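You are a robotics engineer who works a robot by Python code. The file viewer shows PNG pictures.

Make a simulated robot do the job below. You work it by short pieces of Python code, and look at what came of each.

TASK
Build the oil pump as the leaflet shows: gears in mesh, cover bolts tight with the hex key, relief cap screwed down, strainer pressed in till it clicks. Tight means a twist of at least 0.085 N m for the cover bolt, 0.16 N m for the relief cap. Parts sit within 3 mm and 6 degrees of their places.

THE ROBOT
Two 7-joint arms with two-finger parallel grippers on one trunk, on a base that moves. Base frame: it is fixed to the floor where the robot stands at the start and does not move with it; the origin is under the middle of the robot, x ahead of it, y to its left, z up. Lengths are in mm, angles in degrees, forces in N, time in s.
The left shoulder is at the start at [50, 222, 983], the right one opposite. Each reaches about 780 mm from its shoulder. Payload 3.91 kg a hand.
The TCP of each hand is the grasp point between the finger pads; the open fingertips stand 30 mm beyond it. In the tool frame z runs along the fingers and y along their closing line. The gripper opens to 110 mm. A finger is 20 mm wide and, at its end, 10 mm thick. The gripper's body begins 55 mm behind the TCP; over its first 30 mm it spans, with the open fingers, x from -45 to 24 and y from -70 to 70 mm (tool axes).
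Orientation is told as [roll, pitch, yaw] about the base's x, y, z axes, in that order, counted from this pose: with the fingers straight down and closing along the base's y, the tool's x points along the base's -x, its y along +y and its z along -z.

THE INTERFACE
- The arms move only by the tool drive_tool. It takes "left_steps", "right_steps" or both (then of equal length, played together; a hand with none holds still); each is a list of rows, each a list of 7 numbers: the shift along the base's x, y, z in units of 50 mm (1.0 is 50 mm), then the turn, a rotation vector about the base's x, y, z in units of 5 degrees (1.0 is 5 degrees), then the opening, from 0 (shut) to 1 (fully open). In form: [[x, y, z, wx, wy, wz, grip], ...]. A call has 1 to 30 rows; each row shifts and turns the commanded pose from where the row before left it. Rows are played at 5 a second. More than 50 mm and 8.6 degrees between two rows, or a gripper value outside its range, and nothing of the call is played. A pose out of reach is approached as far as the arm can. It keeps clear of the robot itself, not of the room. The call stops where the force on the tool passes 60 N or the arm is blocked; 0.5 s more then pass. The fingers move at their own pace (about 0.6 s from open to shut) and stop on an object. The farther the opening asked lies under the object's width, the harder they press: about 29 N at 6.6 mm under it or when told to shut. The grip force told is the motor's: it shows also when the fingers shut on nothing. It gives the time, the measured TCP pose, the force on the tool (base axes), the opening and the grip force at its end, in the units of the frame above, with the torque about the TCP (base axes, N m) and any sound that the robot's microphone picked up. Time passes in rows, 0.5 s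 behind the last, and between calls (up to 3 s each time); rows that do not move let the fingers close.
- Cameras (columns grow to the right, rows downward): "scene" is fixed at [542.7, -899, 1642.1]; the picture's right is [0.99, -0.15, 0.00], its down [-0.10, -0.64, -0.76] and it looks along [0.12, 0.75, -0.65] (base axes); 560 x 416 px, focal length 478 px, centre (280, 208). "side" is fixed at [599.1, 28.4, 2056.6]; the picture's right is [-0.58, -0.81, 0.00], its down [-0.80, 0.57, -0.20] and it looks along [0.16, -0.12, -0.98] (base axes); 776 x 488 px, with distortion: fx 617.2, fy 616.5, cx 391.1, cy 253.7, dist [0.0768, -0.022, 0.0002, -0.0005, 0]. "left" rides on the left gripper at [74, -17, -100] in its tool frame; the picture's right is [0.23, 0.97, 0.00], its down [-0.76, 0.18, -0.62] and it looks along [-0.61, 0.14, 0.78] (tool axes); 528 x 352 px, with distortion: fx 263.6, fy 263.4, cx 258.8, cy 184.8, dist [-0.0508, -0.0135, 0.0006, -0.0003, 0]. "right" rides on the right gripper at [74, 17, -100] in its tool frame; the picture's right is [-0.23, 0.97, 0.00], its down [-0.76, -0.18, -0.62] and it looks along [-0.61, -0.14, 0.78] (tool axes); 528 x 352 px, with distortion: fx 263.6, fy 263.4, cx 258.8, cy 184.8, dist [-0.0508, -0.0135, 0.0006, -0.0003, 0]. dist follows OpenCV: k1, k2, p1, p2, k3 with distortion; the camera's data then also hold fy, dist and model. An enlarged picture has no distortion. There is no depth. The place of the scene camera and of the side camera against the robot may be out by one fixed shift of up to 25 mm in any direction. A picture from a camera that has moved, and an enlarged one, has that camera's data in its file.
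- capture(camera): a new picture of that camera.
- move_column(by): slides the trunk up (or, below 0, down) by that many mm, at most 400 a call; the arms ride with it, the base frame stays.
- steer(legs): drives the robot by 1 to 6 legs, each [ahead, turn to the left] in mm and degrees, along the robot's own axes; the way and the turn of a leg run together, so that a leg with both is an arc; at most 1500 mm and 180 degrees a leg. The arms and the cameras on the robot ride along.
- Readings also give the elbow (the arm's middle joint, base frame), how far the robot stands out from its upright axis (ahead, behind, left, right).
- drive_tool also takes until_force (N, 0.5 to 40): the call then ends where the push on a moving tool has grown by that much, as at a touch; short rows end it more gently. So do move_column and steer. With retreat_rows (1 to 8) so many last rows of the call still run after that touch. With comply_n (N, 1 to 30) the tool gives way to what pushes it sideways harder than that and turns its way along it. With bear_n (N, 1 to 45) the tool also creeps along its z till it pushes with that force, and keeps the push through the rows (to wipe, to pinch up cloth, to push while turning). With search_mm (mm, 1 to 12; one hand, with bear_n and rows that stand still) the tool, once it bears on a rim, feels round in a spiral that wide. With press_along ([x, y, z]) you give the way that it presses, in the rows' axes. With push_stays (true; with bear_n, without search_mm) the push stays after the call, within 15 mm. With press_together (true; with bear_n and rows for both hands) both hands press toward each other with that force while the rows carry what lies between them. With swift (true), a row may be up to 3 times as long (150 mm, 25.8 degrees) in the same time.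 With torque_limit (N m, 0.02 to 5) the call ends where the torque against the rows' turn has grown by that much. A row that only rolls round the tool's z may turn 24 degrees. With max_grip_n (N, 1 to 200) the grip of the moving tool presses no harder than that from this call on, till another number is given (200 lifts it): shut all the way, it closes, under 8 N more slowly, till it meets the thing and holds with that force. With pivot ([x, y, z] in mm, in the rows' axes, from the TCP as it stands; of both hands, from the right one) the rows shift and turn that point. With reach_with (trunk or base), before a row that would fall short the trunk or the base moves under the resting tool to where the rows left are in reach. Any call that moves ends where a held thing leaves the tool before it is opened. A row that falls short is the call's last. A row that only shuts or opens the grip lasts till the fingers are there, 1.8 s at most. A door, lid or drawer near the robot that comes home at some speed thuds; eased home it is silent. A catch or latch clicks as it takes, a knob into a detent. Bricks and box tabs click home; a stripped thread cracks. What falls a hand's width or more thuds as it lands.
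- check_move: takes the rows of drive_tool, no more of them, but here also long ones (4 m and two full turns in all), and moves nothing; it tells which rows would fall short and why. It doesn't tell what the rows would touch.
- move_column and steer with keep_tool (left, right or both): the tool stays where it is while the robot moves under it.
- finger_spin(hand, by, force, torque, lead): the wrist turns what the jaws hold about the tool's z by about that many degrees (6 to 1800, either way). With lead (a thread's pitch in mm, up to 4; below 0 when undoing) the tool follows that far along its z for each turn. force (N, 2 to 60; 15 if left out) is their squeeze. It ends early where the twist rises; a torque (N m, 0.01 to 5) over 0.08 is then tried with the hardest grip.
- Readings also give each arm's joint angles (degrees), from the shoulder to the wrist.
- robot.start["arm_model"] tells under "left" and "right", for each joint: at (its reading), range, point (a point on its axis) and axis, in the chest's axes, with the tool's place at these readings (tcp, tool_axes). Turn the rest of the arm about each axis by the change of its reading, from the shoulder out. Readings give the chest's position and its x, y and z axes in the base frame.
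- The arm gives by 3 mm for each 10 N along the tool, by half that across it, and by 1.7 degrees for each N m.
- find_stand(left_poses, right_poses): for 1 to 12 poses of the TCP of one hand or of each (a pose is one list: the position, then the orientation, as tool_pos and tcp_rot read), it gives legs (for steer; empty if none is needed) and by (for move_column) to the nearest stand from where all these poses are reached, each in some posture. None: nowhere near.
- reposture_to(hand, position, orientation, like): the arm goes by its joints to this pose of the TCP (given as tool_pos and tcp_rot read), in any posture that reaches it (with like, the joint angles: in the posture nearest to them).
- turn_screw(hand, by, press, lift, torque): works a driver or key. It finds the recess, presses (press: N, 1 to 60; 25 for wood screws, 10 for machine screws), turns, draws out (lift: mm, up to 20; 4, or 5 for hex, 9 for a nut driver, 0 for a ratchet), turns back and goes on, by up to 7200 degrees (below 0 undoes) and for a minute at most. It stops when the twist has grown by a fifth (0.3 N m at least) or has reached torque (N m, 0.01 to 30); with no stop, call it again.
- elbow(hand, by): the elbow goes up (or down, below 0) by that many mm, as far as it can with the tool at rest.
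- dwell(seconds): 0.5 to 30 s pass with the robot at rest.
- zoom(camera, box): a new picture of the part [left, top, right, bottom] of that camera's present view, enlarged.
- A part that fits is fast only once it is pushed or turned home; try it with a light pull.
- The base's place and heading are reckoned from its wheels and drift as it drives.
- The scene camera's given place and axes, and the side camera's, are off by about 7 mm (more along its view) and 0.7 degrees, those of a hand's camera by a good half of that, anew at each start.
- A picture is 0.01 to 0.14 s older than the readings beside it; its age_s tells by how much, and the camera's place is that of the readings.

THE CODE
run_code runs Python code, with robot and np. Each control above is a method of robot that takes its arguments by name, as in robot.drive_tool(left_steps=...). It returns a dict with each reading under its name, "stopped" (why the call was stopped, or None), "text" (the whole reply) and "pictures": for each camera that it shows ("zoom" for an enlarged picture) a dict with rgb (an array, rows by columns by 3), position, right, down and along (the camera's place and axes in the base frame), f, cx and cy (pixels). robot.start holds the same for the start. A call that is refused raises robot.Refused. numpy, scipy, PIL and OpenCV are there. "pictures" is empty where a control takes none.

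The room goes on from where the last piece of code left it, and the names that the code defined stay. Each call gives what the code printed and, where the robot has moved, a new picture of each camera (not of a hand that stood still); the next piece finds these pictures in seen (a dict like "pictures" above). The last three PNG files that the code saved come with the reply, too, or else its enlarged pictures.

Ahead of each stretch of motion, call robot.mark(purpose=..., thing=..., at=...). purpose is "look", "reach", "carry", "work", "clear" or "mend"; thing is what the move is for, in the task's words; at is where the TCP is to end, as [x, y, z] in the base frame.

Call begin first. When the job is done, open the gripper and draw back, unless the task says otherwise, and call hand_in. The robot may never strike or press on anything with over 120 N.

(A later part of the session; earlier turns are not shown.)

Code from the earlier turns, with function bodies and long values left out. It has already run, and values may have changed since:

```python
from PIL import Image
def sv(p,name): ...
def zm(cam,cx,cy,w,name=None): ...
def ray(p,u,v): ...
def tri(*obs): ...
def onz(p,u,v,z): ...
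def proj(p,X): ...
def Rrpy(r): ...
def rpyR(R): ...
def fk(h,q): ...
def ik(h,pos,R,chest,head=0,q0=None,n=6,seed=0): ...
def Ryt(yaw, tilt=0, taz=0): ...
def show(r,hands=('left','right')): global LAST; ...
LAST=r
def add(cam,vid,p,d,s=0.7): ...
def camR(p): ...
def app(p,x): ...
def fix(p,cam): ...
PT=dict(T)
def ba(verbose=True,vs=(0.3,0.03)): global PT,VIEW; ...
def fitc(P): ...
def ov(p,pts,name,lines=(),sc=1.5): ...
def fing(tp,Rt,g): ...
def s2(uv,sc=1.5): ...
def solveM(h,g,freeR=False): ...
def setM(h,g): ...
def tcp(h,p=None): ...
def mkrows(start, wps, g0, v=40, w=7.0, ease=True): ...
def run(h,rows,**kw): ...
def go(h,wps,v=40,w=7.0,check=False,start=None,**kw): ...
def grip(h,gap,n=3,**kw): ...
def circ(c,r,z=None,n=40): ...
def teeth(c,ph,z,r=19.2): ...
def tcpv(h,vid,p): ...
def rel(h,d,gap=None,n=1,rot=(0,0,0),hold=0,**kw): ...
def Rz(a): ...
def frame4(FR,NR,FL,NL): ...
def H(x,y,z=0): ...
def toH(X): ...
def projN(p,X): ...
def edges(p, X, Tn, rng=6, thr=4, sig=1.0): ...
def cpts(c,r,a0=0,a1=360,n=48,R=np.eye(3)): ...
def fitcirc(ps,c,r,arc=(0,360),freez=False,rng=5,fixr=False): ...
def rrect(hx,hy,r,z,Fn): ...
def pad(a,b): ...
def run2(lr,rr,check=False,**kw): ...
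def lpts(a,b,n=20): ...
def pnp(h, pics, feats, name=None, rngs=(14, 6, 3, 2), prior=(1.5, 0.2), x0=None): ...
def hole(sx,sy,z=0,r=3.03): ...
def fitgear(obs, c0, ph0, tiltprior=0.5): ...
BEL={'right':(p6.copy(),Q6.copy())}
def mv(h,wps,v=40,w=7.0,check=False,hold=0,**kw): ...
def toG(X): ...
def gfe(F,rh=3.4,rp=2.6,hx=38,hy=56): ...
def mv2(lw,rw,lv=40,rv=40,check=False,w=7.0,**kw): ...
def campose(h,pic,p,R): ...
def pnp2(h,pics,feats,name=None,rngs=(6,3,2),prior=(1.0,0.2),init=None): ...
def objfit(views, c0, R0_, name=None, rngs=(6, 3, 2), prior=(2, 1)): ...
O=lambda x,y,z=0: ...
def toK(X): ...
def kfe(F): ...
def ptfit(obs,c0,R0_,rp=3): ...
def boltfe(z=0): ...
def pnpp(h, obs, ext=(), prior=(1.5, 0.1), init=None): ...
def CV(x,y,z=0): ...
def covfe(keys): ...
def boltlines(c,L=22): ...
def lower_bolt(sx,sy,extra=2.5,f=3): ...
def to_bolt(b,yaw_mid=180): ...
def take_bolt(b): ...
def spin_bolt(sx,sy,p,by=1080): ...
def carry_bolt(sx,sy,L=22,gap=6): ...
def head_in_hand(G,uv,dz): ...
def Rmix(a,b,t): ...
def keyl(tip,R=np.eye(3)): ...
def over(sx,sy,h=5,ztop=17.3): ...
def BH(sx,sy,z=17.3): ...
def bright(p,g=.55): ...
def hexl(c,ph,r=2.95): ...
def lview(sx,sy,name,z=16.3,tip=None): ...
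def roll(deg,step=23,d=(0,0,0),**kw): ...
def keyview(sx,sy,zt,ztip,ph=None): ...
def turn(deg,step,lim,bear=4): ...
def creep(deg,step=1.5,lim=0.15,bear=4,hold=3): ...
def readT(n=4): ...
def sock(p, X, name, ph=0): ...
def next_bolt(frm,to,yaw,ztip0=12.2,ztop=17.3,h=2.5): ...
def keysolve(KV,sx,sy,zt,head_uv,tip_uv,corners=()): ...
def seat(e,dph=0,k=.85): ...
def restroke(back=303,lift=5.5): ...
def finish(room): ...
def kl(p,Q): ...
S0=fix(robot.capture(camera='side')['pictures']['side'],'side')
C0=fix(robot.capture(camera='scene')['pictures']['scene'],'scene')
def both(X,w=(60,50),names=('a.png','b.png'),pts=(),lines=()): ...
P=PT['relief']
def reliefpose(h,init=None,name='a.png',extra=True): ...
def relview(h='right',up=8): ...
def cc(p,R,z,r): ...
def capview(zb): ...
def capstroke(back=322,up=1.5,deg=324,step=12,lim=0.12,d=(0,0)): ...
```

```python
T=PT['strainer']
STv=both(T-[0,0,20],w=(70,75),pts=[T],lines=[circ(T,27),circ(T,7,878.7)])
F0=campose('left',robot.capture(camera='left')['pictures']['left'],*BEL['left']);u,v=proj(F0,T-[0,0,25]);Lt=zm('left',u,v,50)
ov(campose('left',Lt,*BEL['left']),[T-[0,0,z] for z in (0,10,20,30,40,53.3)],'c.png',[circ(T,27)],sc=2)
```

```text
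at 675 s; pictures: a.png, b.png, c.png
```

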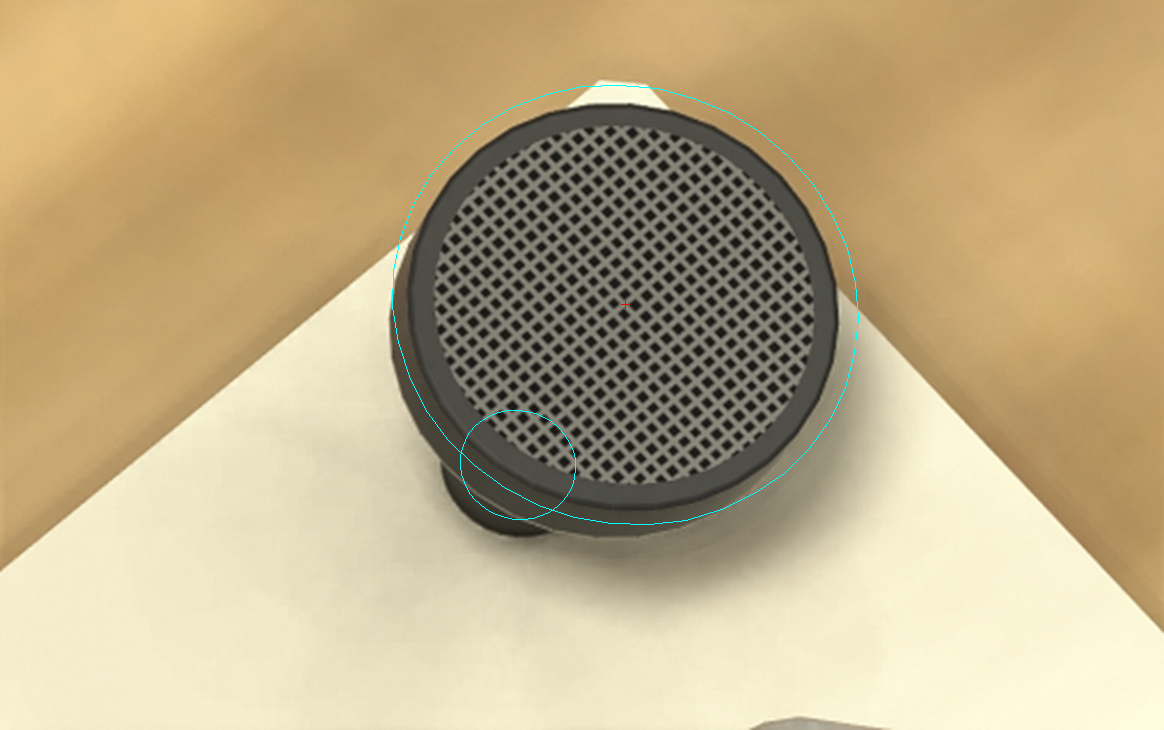

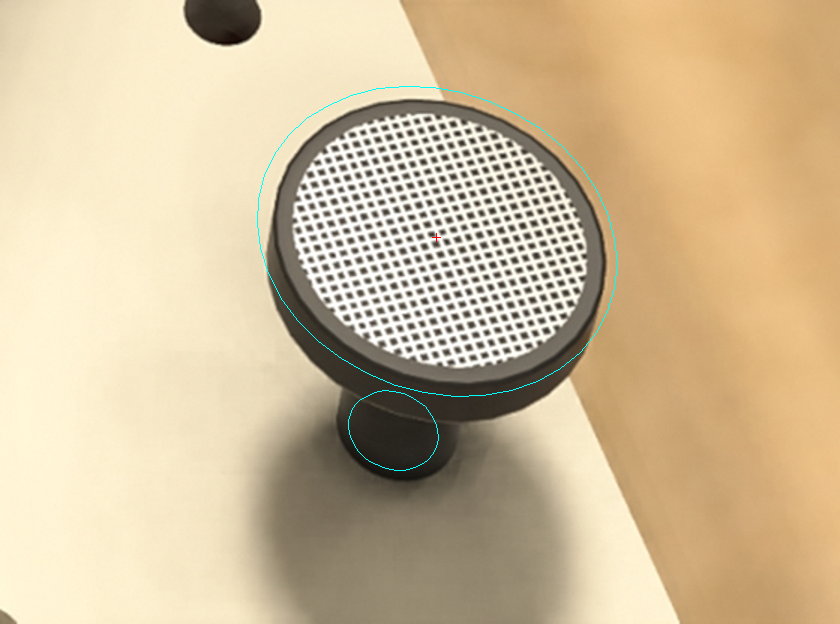

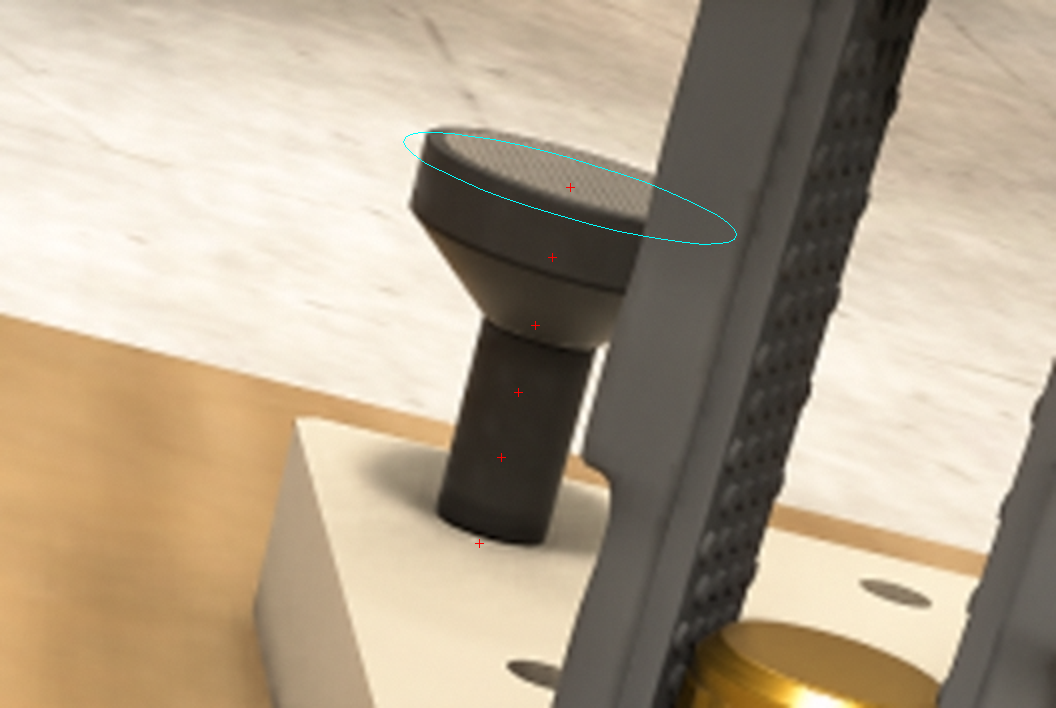

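```python
a,b=STv
T,e_=tri((a,*s2((624,305))),(b,*s2((440,240))));print(T,e_)
print('r',np.linalg.norm(onz(b,*s2((275,225)),T[2]-.5)-onz(b,*s2((606,258)),T[2]-.5))/2)
x=fitcirc([a,b],T,22.1,freez=True,rng=3);print(x)
BS=H(23.5,0.5,23.3)
u,v=proj(S0,BS);Bs=fix(zm('side',u,v,40),'side');x2=fitcirc([Bs],BS,7.5,rng=5);print(x2,toH(x2[0][:3]))
ov(Bs,[x2[0][:3]],'a.png',[circ(x2[0][:3],x2[0][3]),circ(x2[0][:3],11.4)])
PT['strainer']=T
pT=np.array([T[0],T[1],T[2]-19+31.7]);RT=Ryt(-100)
p=np.array([P[0],P[1],954.0]);BEL['right']=(p,Ryt(-116.7))
w=[(p+[0,0,26],None,44),(p+[2,-40,50],Ryt(-113),56),(pT+[0,40,62],Ryt(-103),70),(pT+[0,0,42],RT,70),(pT+[0,0,28],RT,70)]
rows=[[0,0,0,0,0,0,40/110]]+mkrows(BEL['right'],w,40/110,[12,30,42,25,10])
print(len(rows),robot.check_move(right_steps=rows)['text'])
```

```text
[ 771.99 -456.17  931.31] [0.25, 0.25]
r 24.856497685195457
(array([ 771.74, -456.03,  931.78,   21.87]), np.float64(0.3869548802055274), 76)
(array([780.52, -73.33, 933.66,   7.56]), np.float64(0.03329773662474443), 50) [23.47  0.35 23.3 ]
15 every row is in reach
at 675 s; pictures: scene, side, a.png
```

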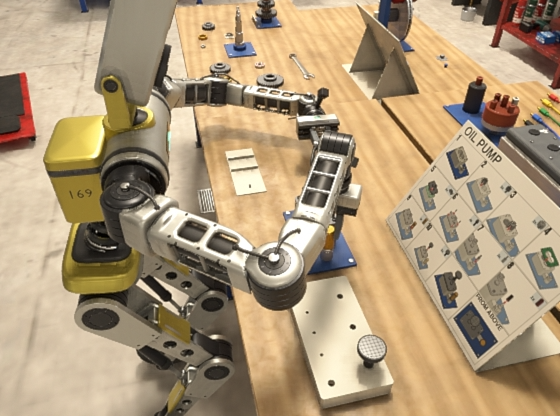

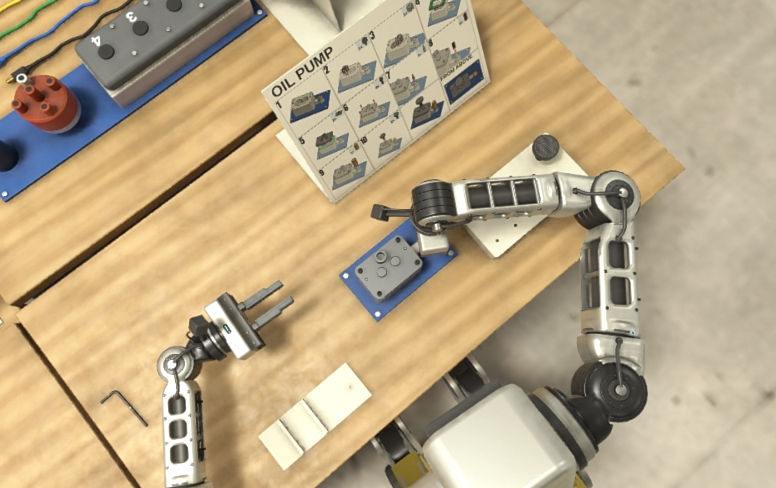

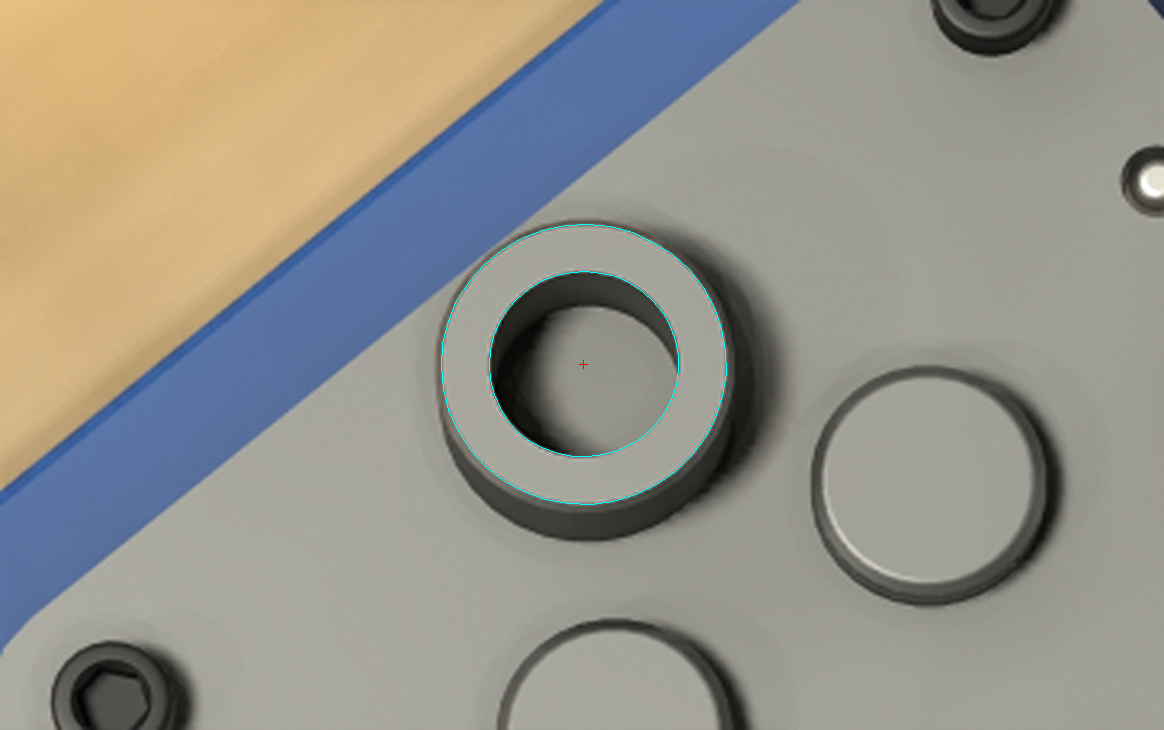

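```python
BS=x2[0][:3].copy();T=np.array([771.8,-456.05,931.6]);PT['strainer']=T
pT=np.array([T[0],T[1],T[2]-19+31.7]);RT=Ryt(-180)
w=[(p+[0,0,26],None,44),(p+[2,-40,50],Ryt(-125),56),(pT+[0,40,62],Ryt(-172),70),(pT+[0,0,42],RT,70),(pT+[0,0,28],RT,70)]
rows=[[0,0,0,0,0,0,40/110]]+mkrows(BEL['right'],w,40/110,[12,30,42,25,10],8)
t=robot.check_move(right_steps=rows)['text'];print(len(rows),t)
if t.startswith('every row'):
    robot.mark(purpose='reach',thing='strainer',at=list(pT+[0,0,28]))
    r=run('right',rows);BEL['right']=(pT+[0,0,28],RT)
    G=zm('right',254,130,190);ov(campose('right',G,*BEL['right']),[T],'a.png',[circ(T,21.9),circ(T,25,T[2]-.7)],sc=2)
    u,v=proj(C0,T+[0,0,5]);c2=fix(zm('scene',u,v,90),'scene');ov(c2,[T],'b.png',fing(*BEL['right'],70))
    u,v=proj(C0,P+[0,0,12]);zm('scene',u,v,60,'c.png')
```

```text
15 every row is in reach
right [770.8, -458.3, 973.4] [0.4, -0.6, 179.3] F [0.5, -0.8, 0.1] T [0.02, 0.01, -0.02] gap 69.6 0.2 q [94.0, 72.0, -79.0, 84.0, -90.0, 105.0, 13.0]
  > right joints allow a turn about the tool's z of: [160.0, -180.0]
at 678 s; pictures: scene, right, side, a.png, b.png, c.png
```

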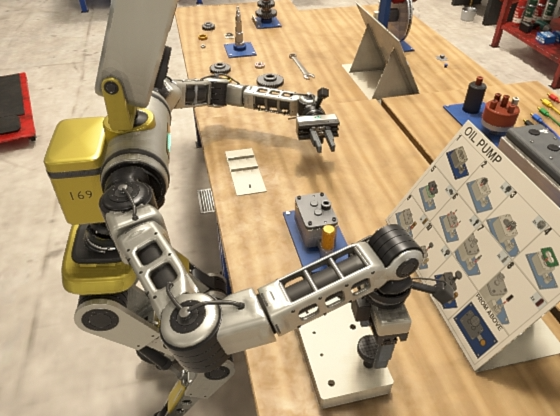

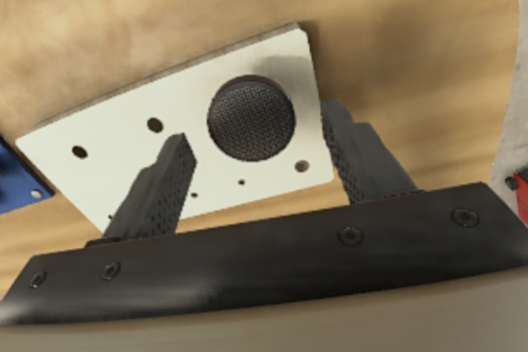

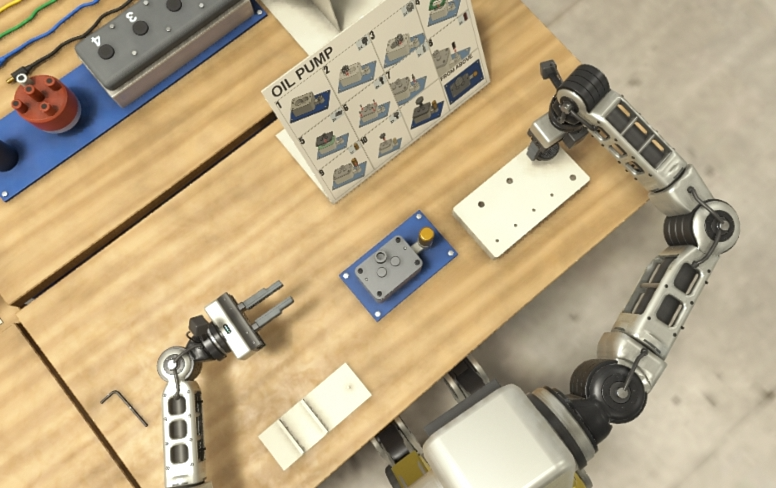

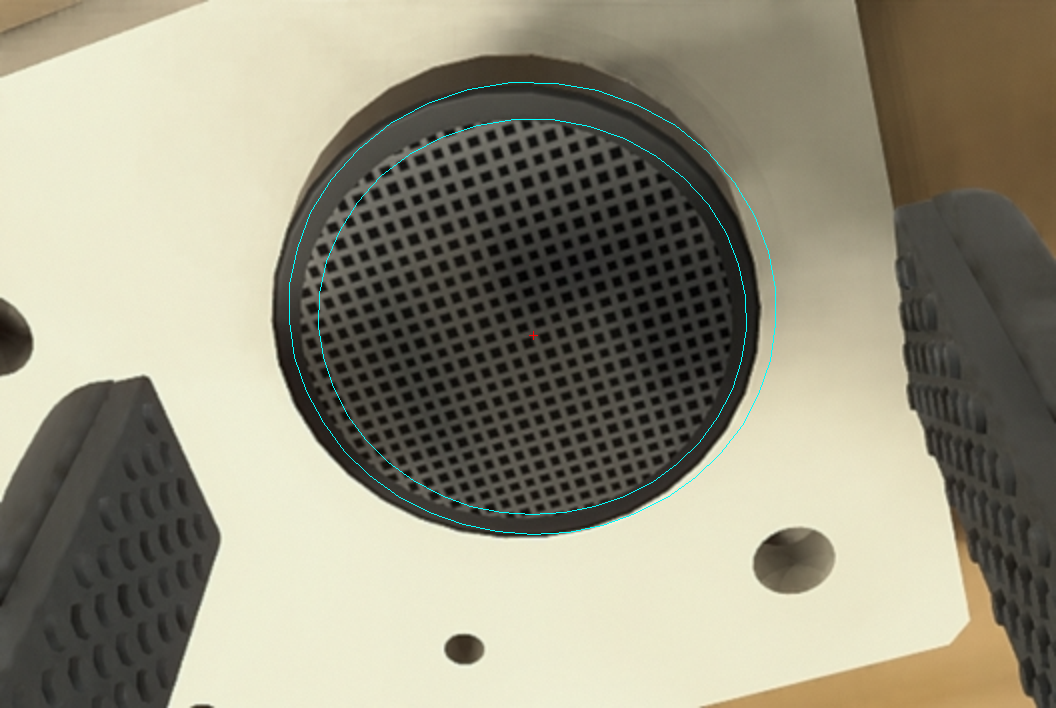

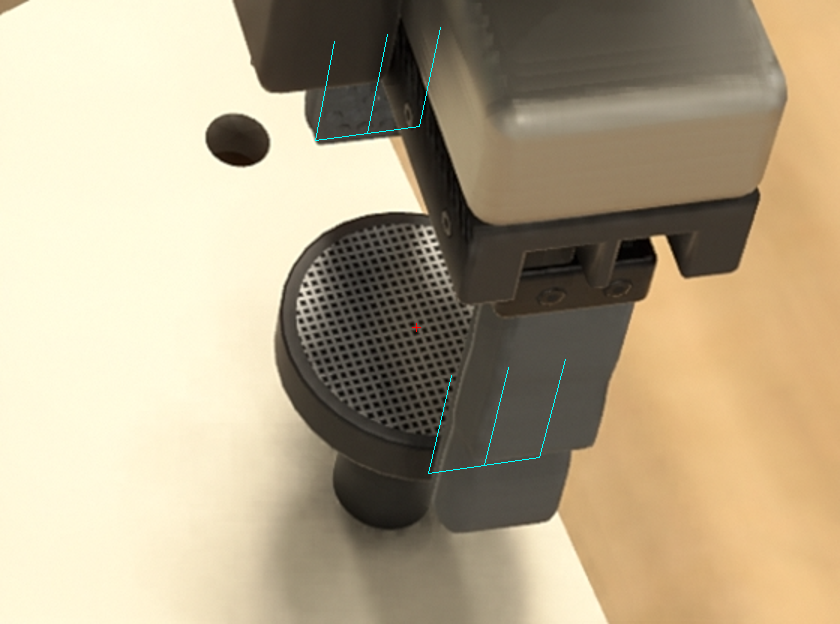

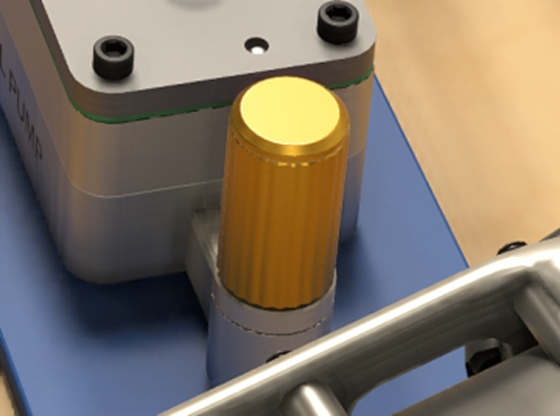

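```python
q=campose('right',G,*BEL['right'])
R0_=Rmix(RT,Rrpy(LAST['right_tcp_rot']),.7)
pr,Rr=pnpp('right',[(G,T,proj(q,T)+np.array([-15.5,2.5])/2),(G,np.array([698.6,-481.75,878.7]),s2((794,560),2)),(G,np.array([*PT['b4'][:2],878.7]),s2((464,649),2))],ext=[(c2,[-9.7,-35.4,31.0],s2((317,143)))],prior=(3,.4),init=(BEL['right'][0],R0_))
print(pr,rpyR(Rr))
BEL['right']=(pr,Rr)
robot.mark(purpose='reach',thing='strainer',at=list(pT))
r=mv('right',[(pT+[0,0,17],RT,66),(pT,RT,60)],v=8)
G=zm('right',254,135,200);ov(campose('right',G,*BEL['right']),[T],'a.png',[circ(T,21.9),circ(T,25,T[2]-.7)],sc=2)
u,v=proj(C0,T+[0,0,-10]);c2=fix(zm('scene',u,v,90),'scene');ov(c2,[T],'b.png',fing(*BEL['right'],60))
u,v=proj(F0,T-[0,0,20]);Lt=zm('left',u,v,50);ov(Lt,[],'c.png',sc=2)
```

```text
pnpp [-0.14 -1.19  0.39  0.09 -0.5   0.01] res [ 1.4 -1.1 -0.1  0.  -0.2 -0.6  1.5  1.9]
[ 771.66 -457.24  972.69] [  0.19   0.08 179.52]
right [771.9, -458.1, 943.0] [-0.1, -0.4, 179.8] F [-0.8, -0.6, 0.0] T [0.0, -0.02, -0.04] gap 60.3 0.0 q [92.0, 73.0, -83.0, 85.0, -90.0, 99.0, 13.0]
  > right joints allow a turn about the tool's z of: [160.0, -180.0]
   aim [ 771.8  -456.05  944.3 ] cam [ 773.39 -459.42  944.75]
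at 680 s; pictures: scene, right, side, a.png, b.png, c.png
```

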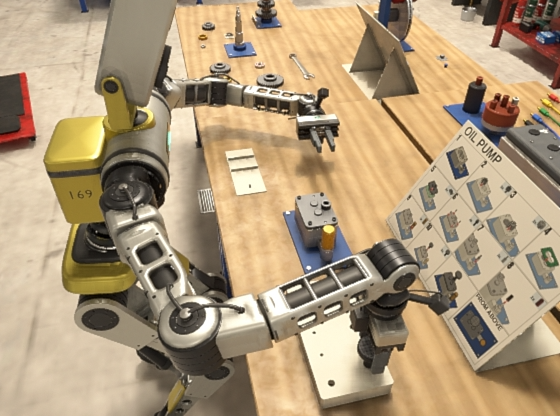

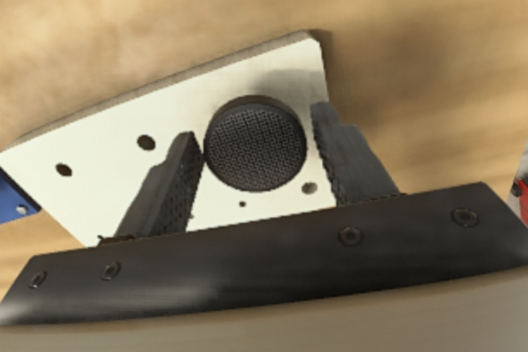

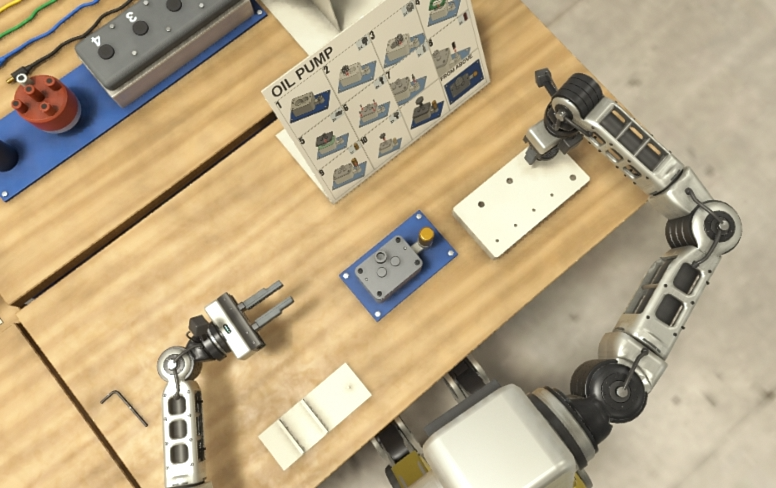

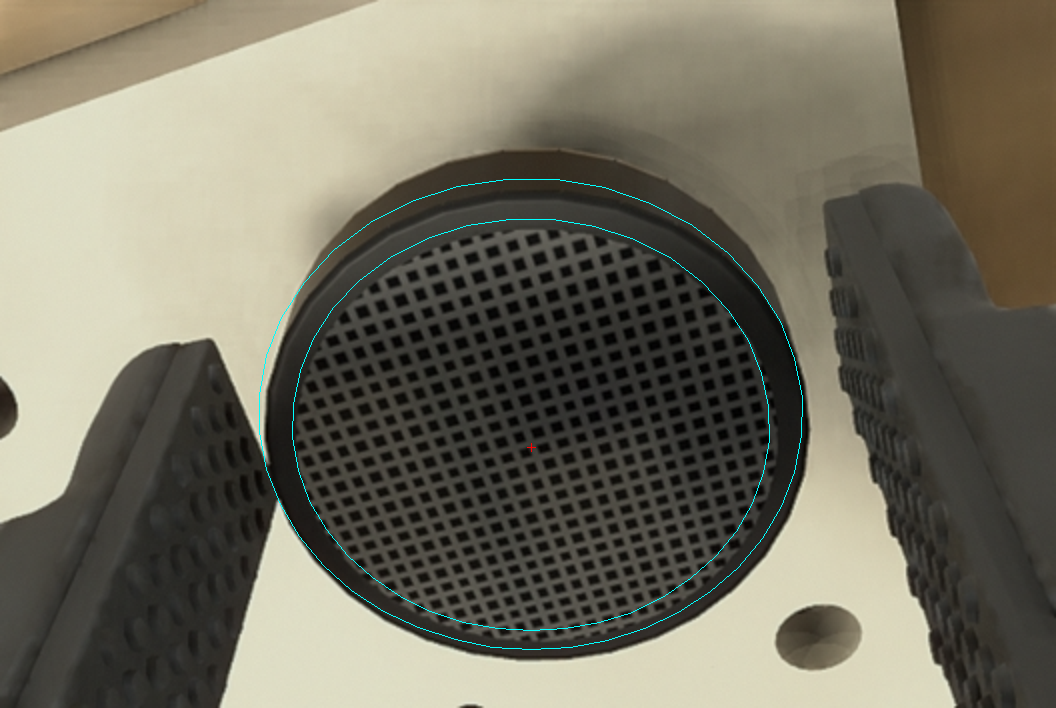

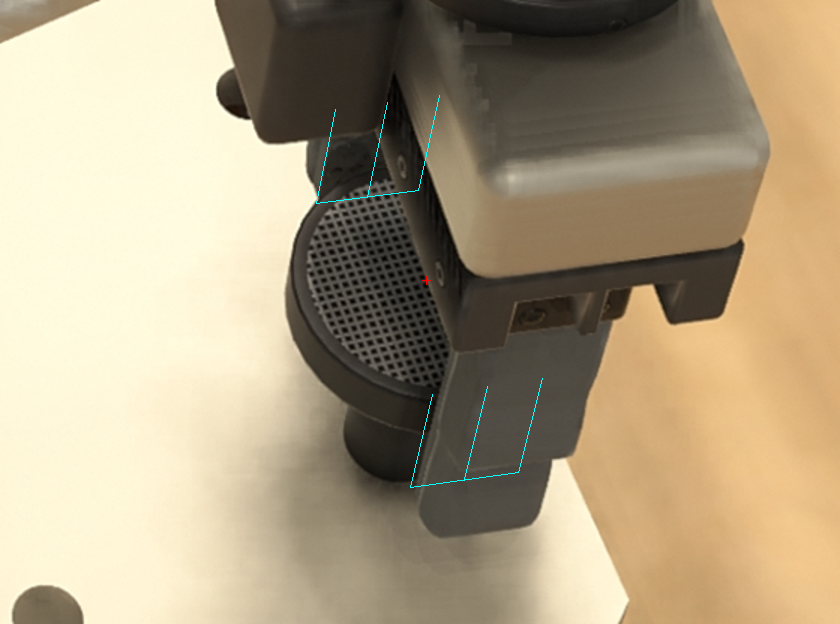

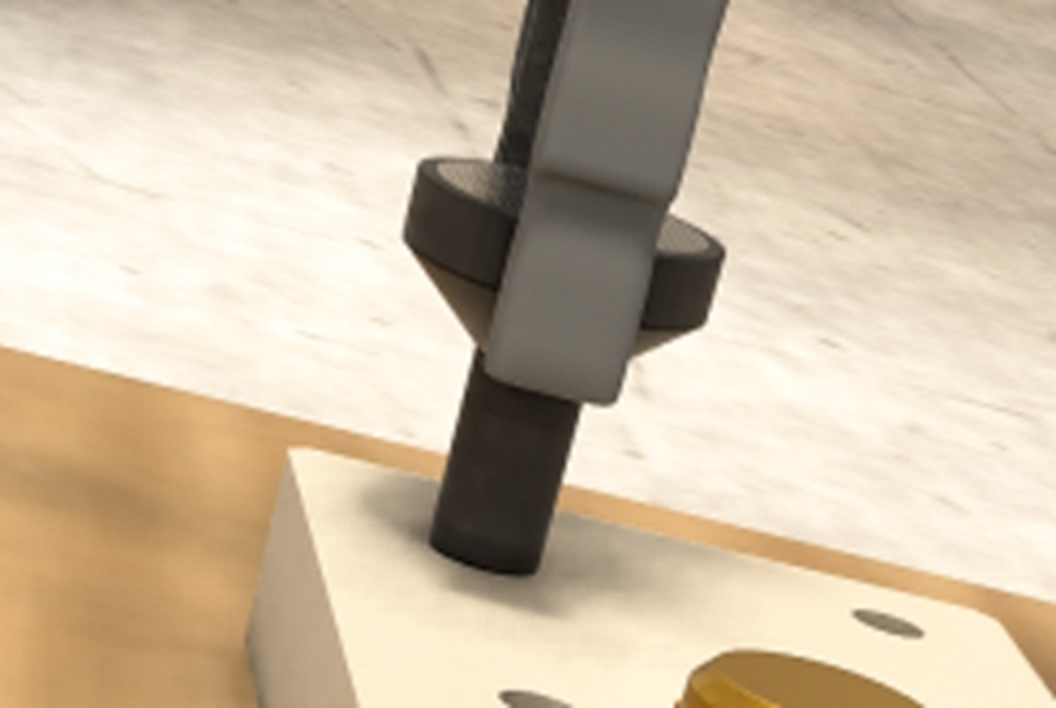

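```python
r=run('right',[[-0.4/50,-0.2/50,0,0,0,0,53/110],[0,0,0,0,0,0,0],[0,0,0,0,0,0,0]])
G0=zm('right',254,135,200)
hovT=np.array([BS[0],BS[1],1024.])
w=[(pT+[0,0,24],RT,None),(pT+[2,45,80],RT,None),(hovT+[-3,-150,22],RT,None),(hovT+[0,-30,20],RT,None),(hovT+[0,0,10],RT,None),(hovT,RT,None)]
t=robot.check_move(right_steps=mkrows(BEL['right'],w,0,[9,30,42,35,18,7]))['text'];print(t)
if t.startswith('every row') and 45<r['right_finger_gap']<52:
    robot.mark(purpose='carry',thing='strainer',at=list(hovT))
    r=mv('right',w,v=[9,30,42,35,18,7])
    G1=zm('right',254,135,200)
    Image.fromarray(np.hstack([np.asarray(G0['rgb'])[:,120:410],np.asarray(G1['rgb'])[:,120:410]]).astype(np.uint8)).resize((1160,704),Image.BICUBIC).save('a.png')
    p=BEL['right'][0]
    u,v=proj(F0,BS+[0,0,32]);Lt=zm('left',u,v,130);ov(campose('left',Lt,*BEL['left']),[BS,BH(1,1,15.2),BH(-1,1,15.2),BH(1,-1,15.2),BH(-1,-1,15.2)],'b.png',[circ(BS,7.56),circ(p-[0,0,65.6],9),circ(p-[0,0,13.3],25),circ(p-[0,0,79.6],7.3)],sc=2)
    u,v=proj(C0,BS+[0,0,20]);c=fix(zm('scene',u,v,70),'scene');ov(c,[BS],'c.png',[circ(BS,7.56),circ(p-[0,0,65.6],9),circ(p-[0,0,79.6],7.3)])
```

```text
right [771.1, -457.0, 944.6] [-0.1, -0.3, 179.8] F [0.2, 0.6, 0.3] T [-0.02, -0.02, 0.01] gap 48.5 28.8 q [92.0, 73.0, -83.0, 86.0, -90.0, 99.0, 13.0]
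  > right joints allow a turn about the tool's z of: [160.0, -180.0]
every row is in reach
right [780.1, -74.3, 1022.4] [-0.1, -0.3, 179.8] F [-0.6, 0.8, 0.1] T [0.02, 0.03, -0.02] gap 48.5 29.3 q [106.0, 25.0, -88.0, 90.0, -75.0, 99.0, 67.0]
  > right joints allow a turn about the tool's z of: [110.0, -240.0]
   aim [ 780.52  -73.33 1024.  ] cam [ 781.6   -76.92 1022.26]
at 685 s; pictures: scene, right, side, a.png, b.png, c.png
```

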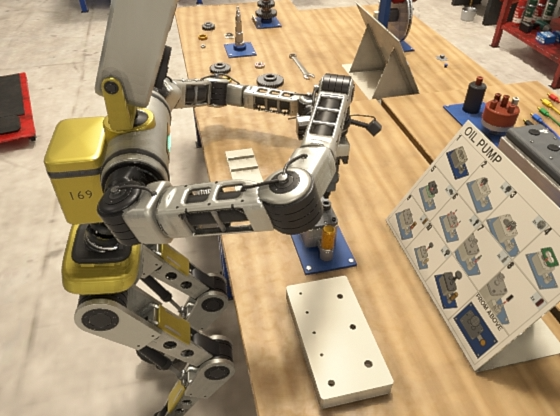

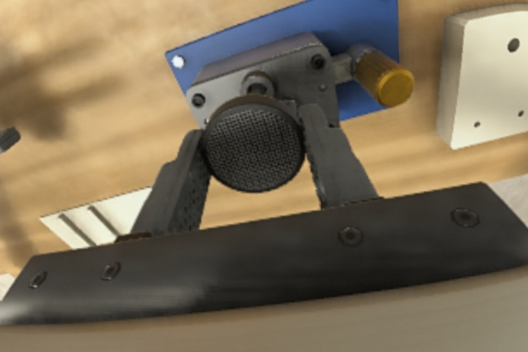

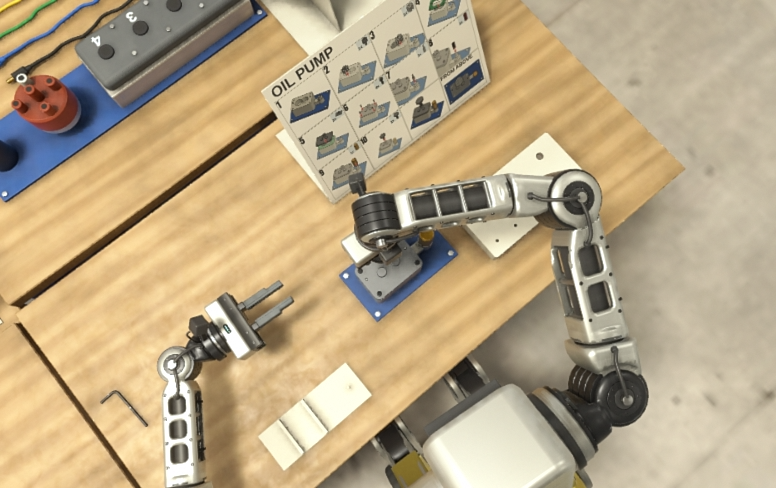

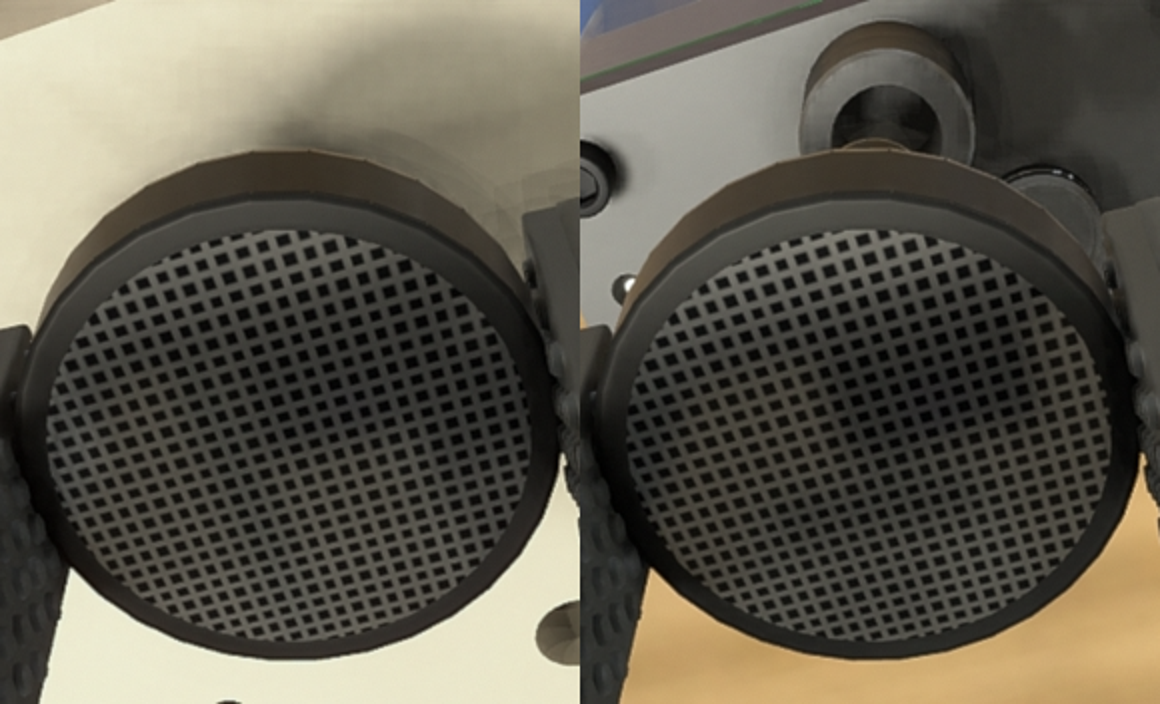

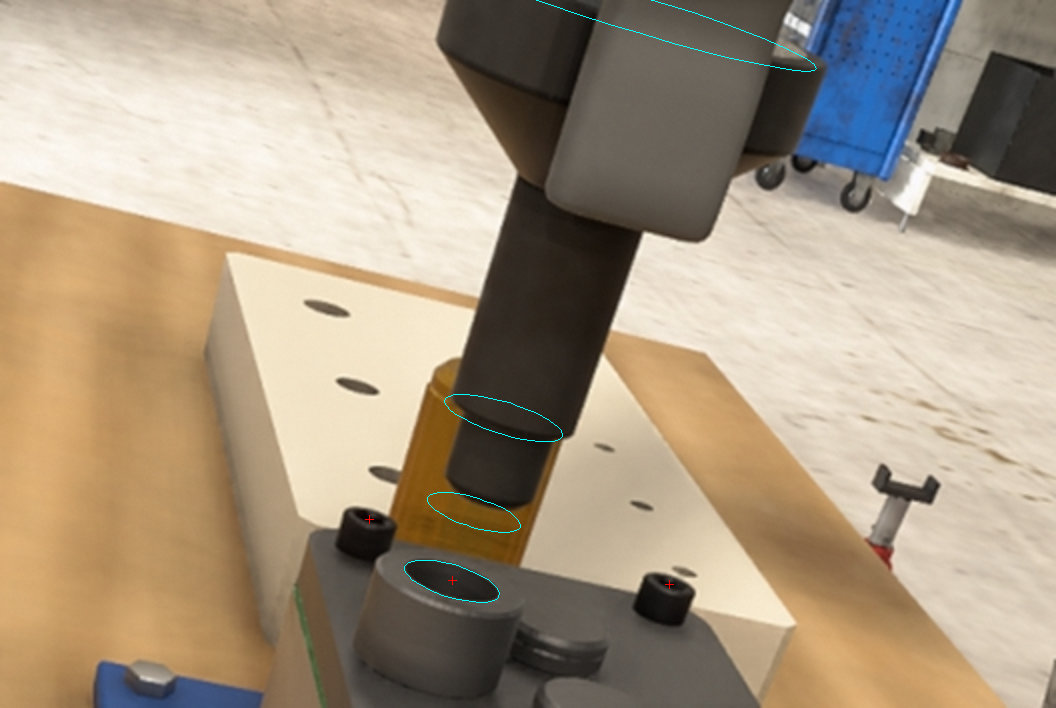

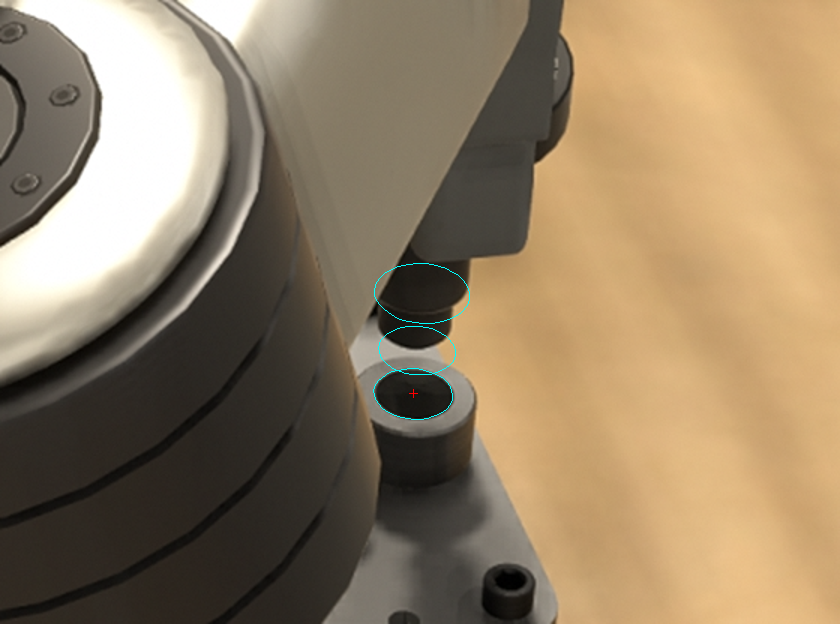

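```python
def strview(zc=14):
    u,v=proj(F0,BS+[0,0,zc]);Lt=zm('left',u,v,66);ql=bright(campose('left',Lt,*BEL['left']),.6)
    u,v=proj(C0,BS+[0,0,zc]);c=bright(fix(zm('scene',u,v,30),'scene'),.6)
    return ql,c
ql,c=strview()
ov(ql,[BS],'a.png',[circ(BS,7.56)],sc=2);ov(c,[BS],'b.png',[circ(BS,7.56)],sc=1.5)
Fr=campose('right',robot.capture(camera='right')['pictures']['right'],*BEL['right']);u,v=proj(Fr,BS);G=zm('right',u,v,60)
ov(bright(campose('right',G,*BEL['right']),.6),[BS],'c.png',[circ(BS,7.56),circ(p-[0,0,75.6],7)],sc=2)
```

```text
at 685 s; pictures: a.png, b.png, c.png
```

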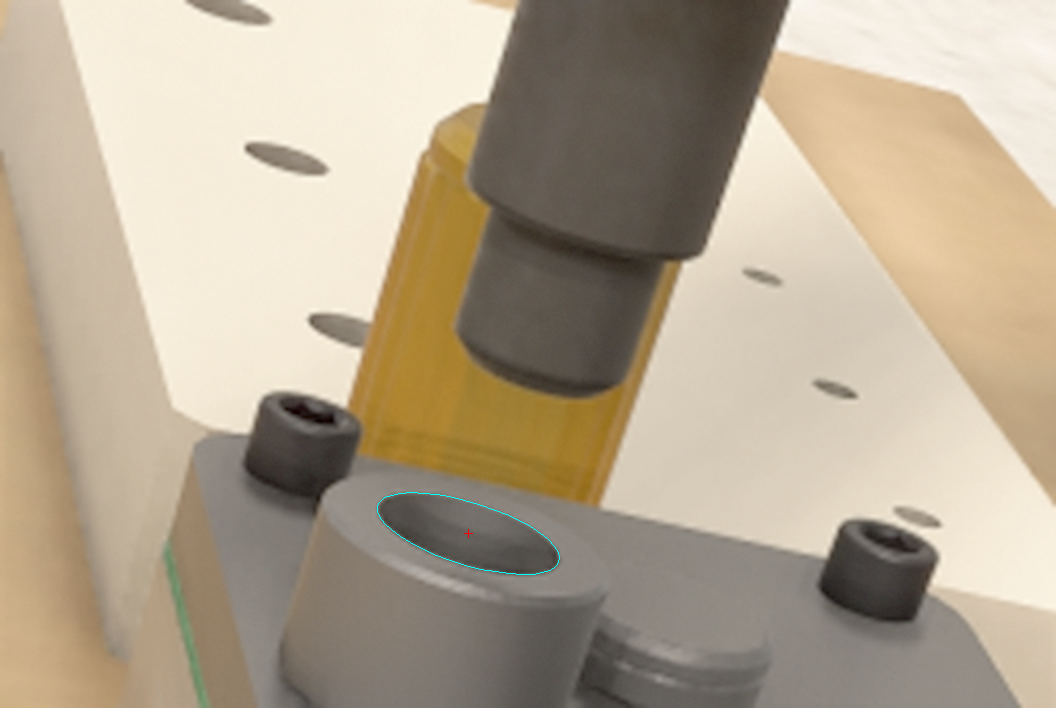

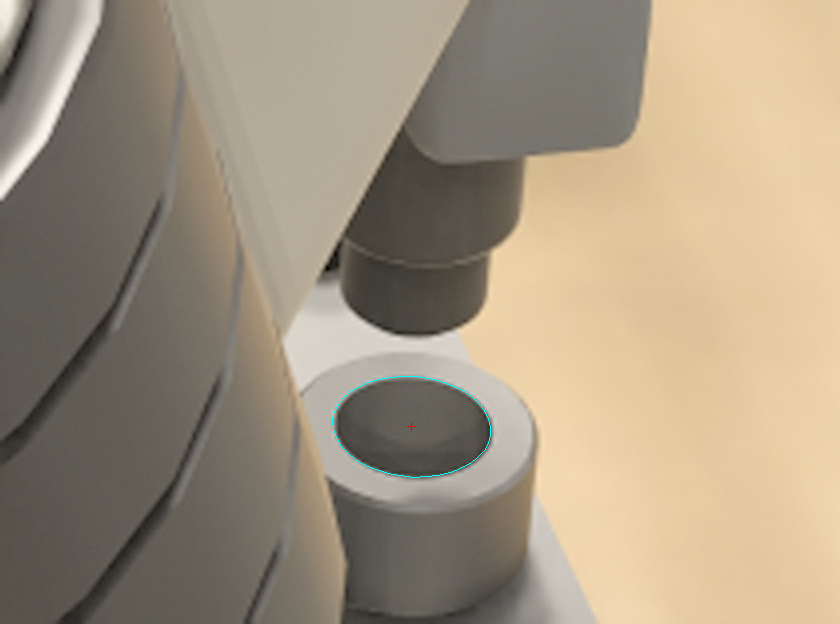

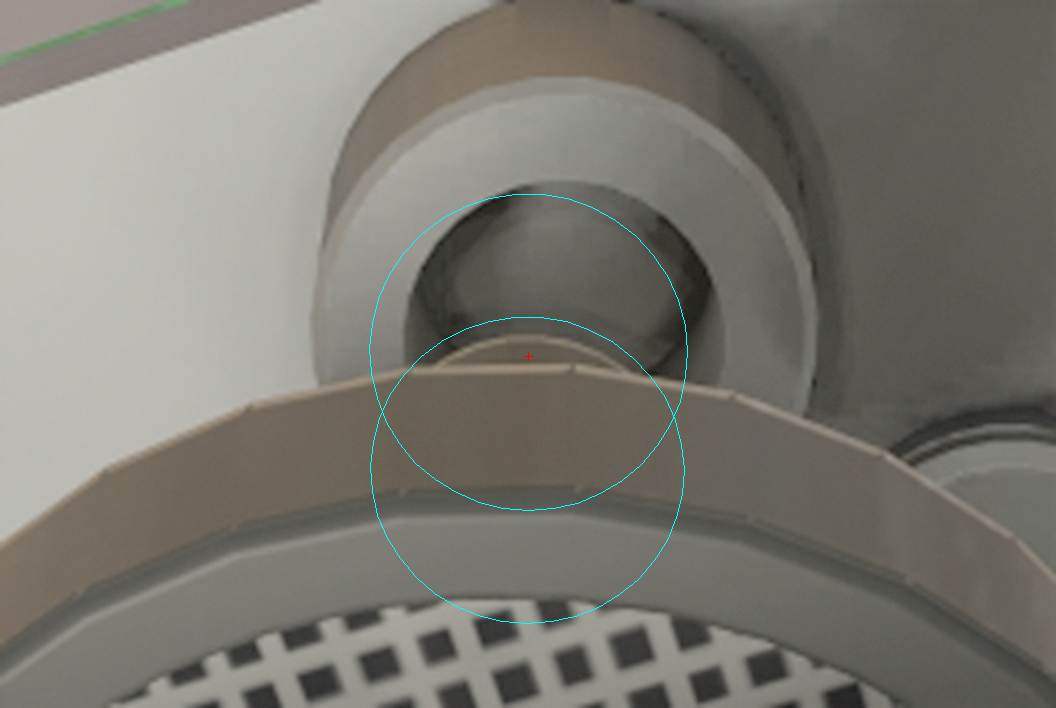

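```python
tip,e1=tri((ql,*s2((542,351),2)),(c,*s2((414.5,289))));sh,e2=tri((ql,*s2((588,217),2)),(c,*s2((426,205))))
print('tip',tip-BS,e1,'shoulder',sh-BS,e2)
pr,Rr=pnpp('right',[(G,BS,s2((565,342),2))],prior=(2,.05));print(pr-BS)
# the lean, from the two edges of the tube in the left camera
qL=campose('left',Lt,*BEL['left'])
def onY(q,u,v,y): o,d=ray(q,u,v);return o+d*(y-o[1])/d[1]
for pair in (((455,400),(574,432)),((517,180),(642,232))):
    A=[onY(qL,*s2(uv,2),sh[1]) for uv in pair];print((A[0]+A[1])/2-BS,np.linalg.norm(A[0]-A[1]))
ov(ql,[tip],'a.png',[circ(tip,7),circ(sh,9)],sc=2);ov(c,[tip],'b.png',[circ(tip,7),circ(sh,9)],sc=1.5)
```

```text
tip [-0.54  1.95 15.45] [0.23, 0.23] shoulder [-0.45  1.91 25.69] [0.55, 0.55]
pnpp [-0.18  1.81  0.21  0.    0.   -0.  ] res [-0.  0.]
[-0.18  1.81 90.54]
[-1.09  1.91 25.8 ] 18.229746013729216
[-0.81  1.91 54.01] 18.919643618180217
at 685 s; pictures: a.png, b.png
```

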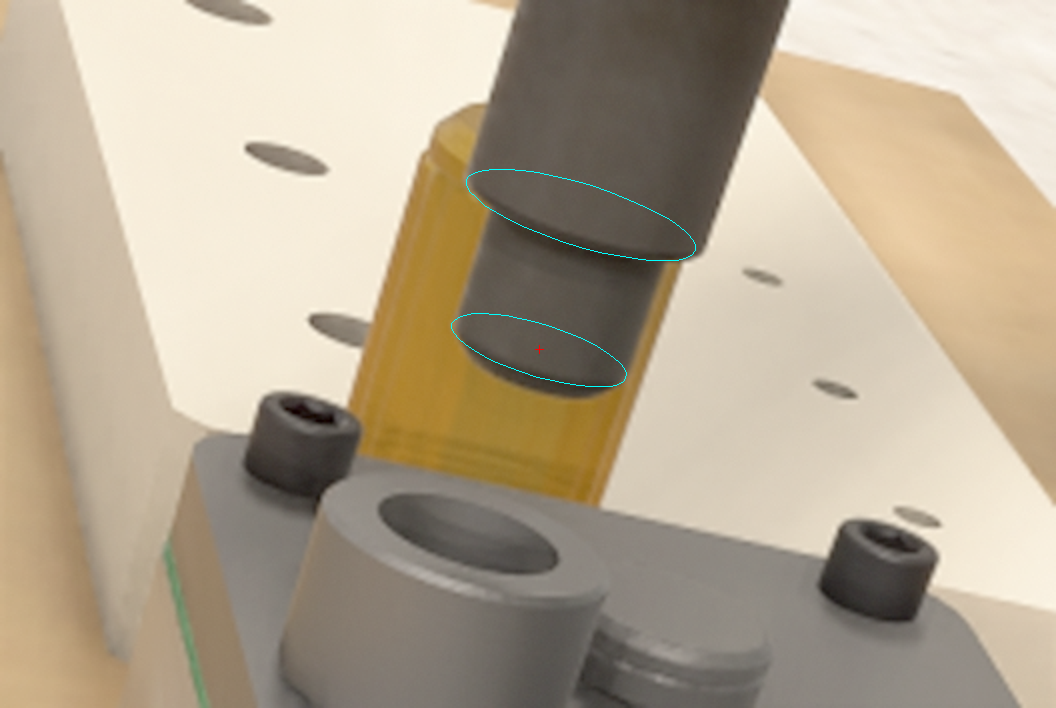

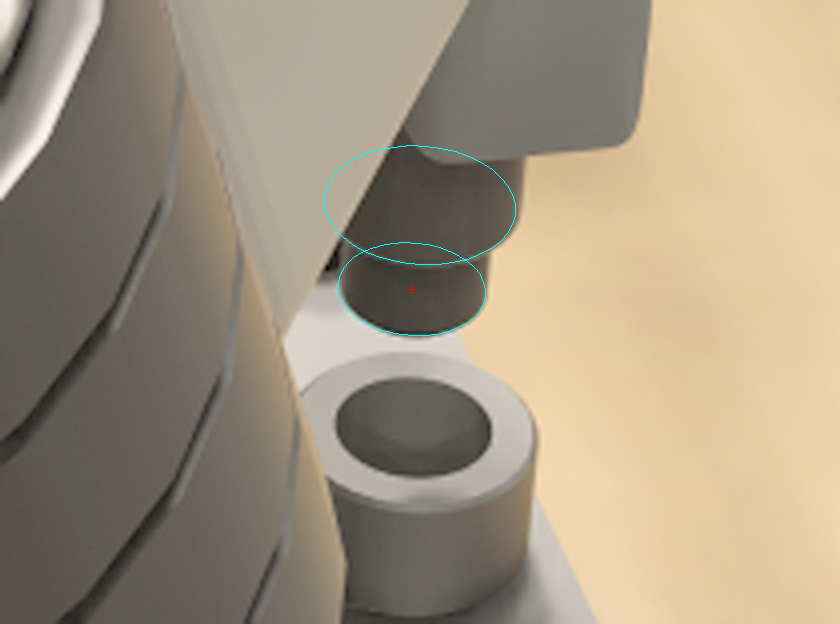

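```python
BEL['right']=(pr,RT);tg=pr+[0.55,-1.8,-11.5]
robot.mark(purpose='carry',thing='strainer',at=list(tg))
r=mv('right',[(tg+[0,0,5],RT,None),(tg,RT,None)],v=4)
ql,c=strview(8);t_=BS+[0,0,3.95]
ov(ql,[BS],'a.png',[circ(BS,7.56),circ(t_,7),circ(t_+[0,0,10.25],9.2)],sc=2);ov(c,[BS],'b.png',[circ(BS,7.56),circ(t_,7),circ(t_+[0,0,10.25],9.2)],sc=1.5)
Fr=campose('right',robot.capture(camera='right')['pictures']['right'],*BEL['right']);u,v=proj(Fr,BS);G=zm('right',u,v,60)
ov(bright(campose('right',G,*BEL['right']),.6),[BS],'c.png',[circ(BS,7.56),circ(BS,11.4)],sc=2)
```

```text
right [779.7, -76.4, 1012.0] [-0.1, -0.3, 179.8] F [-0.5, -0.5, -0.8] T [0.0, 0.01, -0.02] gap 48.5 29.1 q [105.0, 25.0, -88.0, 91.0, -76.0, 98.0, 67.0]
  > right joints allow a turn about the tool's z of: [110.0, -240.0]
   aim [ 780.89  -73.32 1012.71] cam [ 783.28  -78.43 1013.51]
at 686 s; pictures: scene, right, side, a.png, b.png, c.png
```

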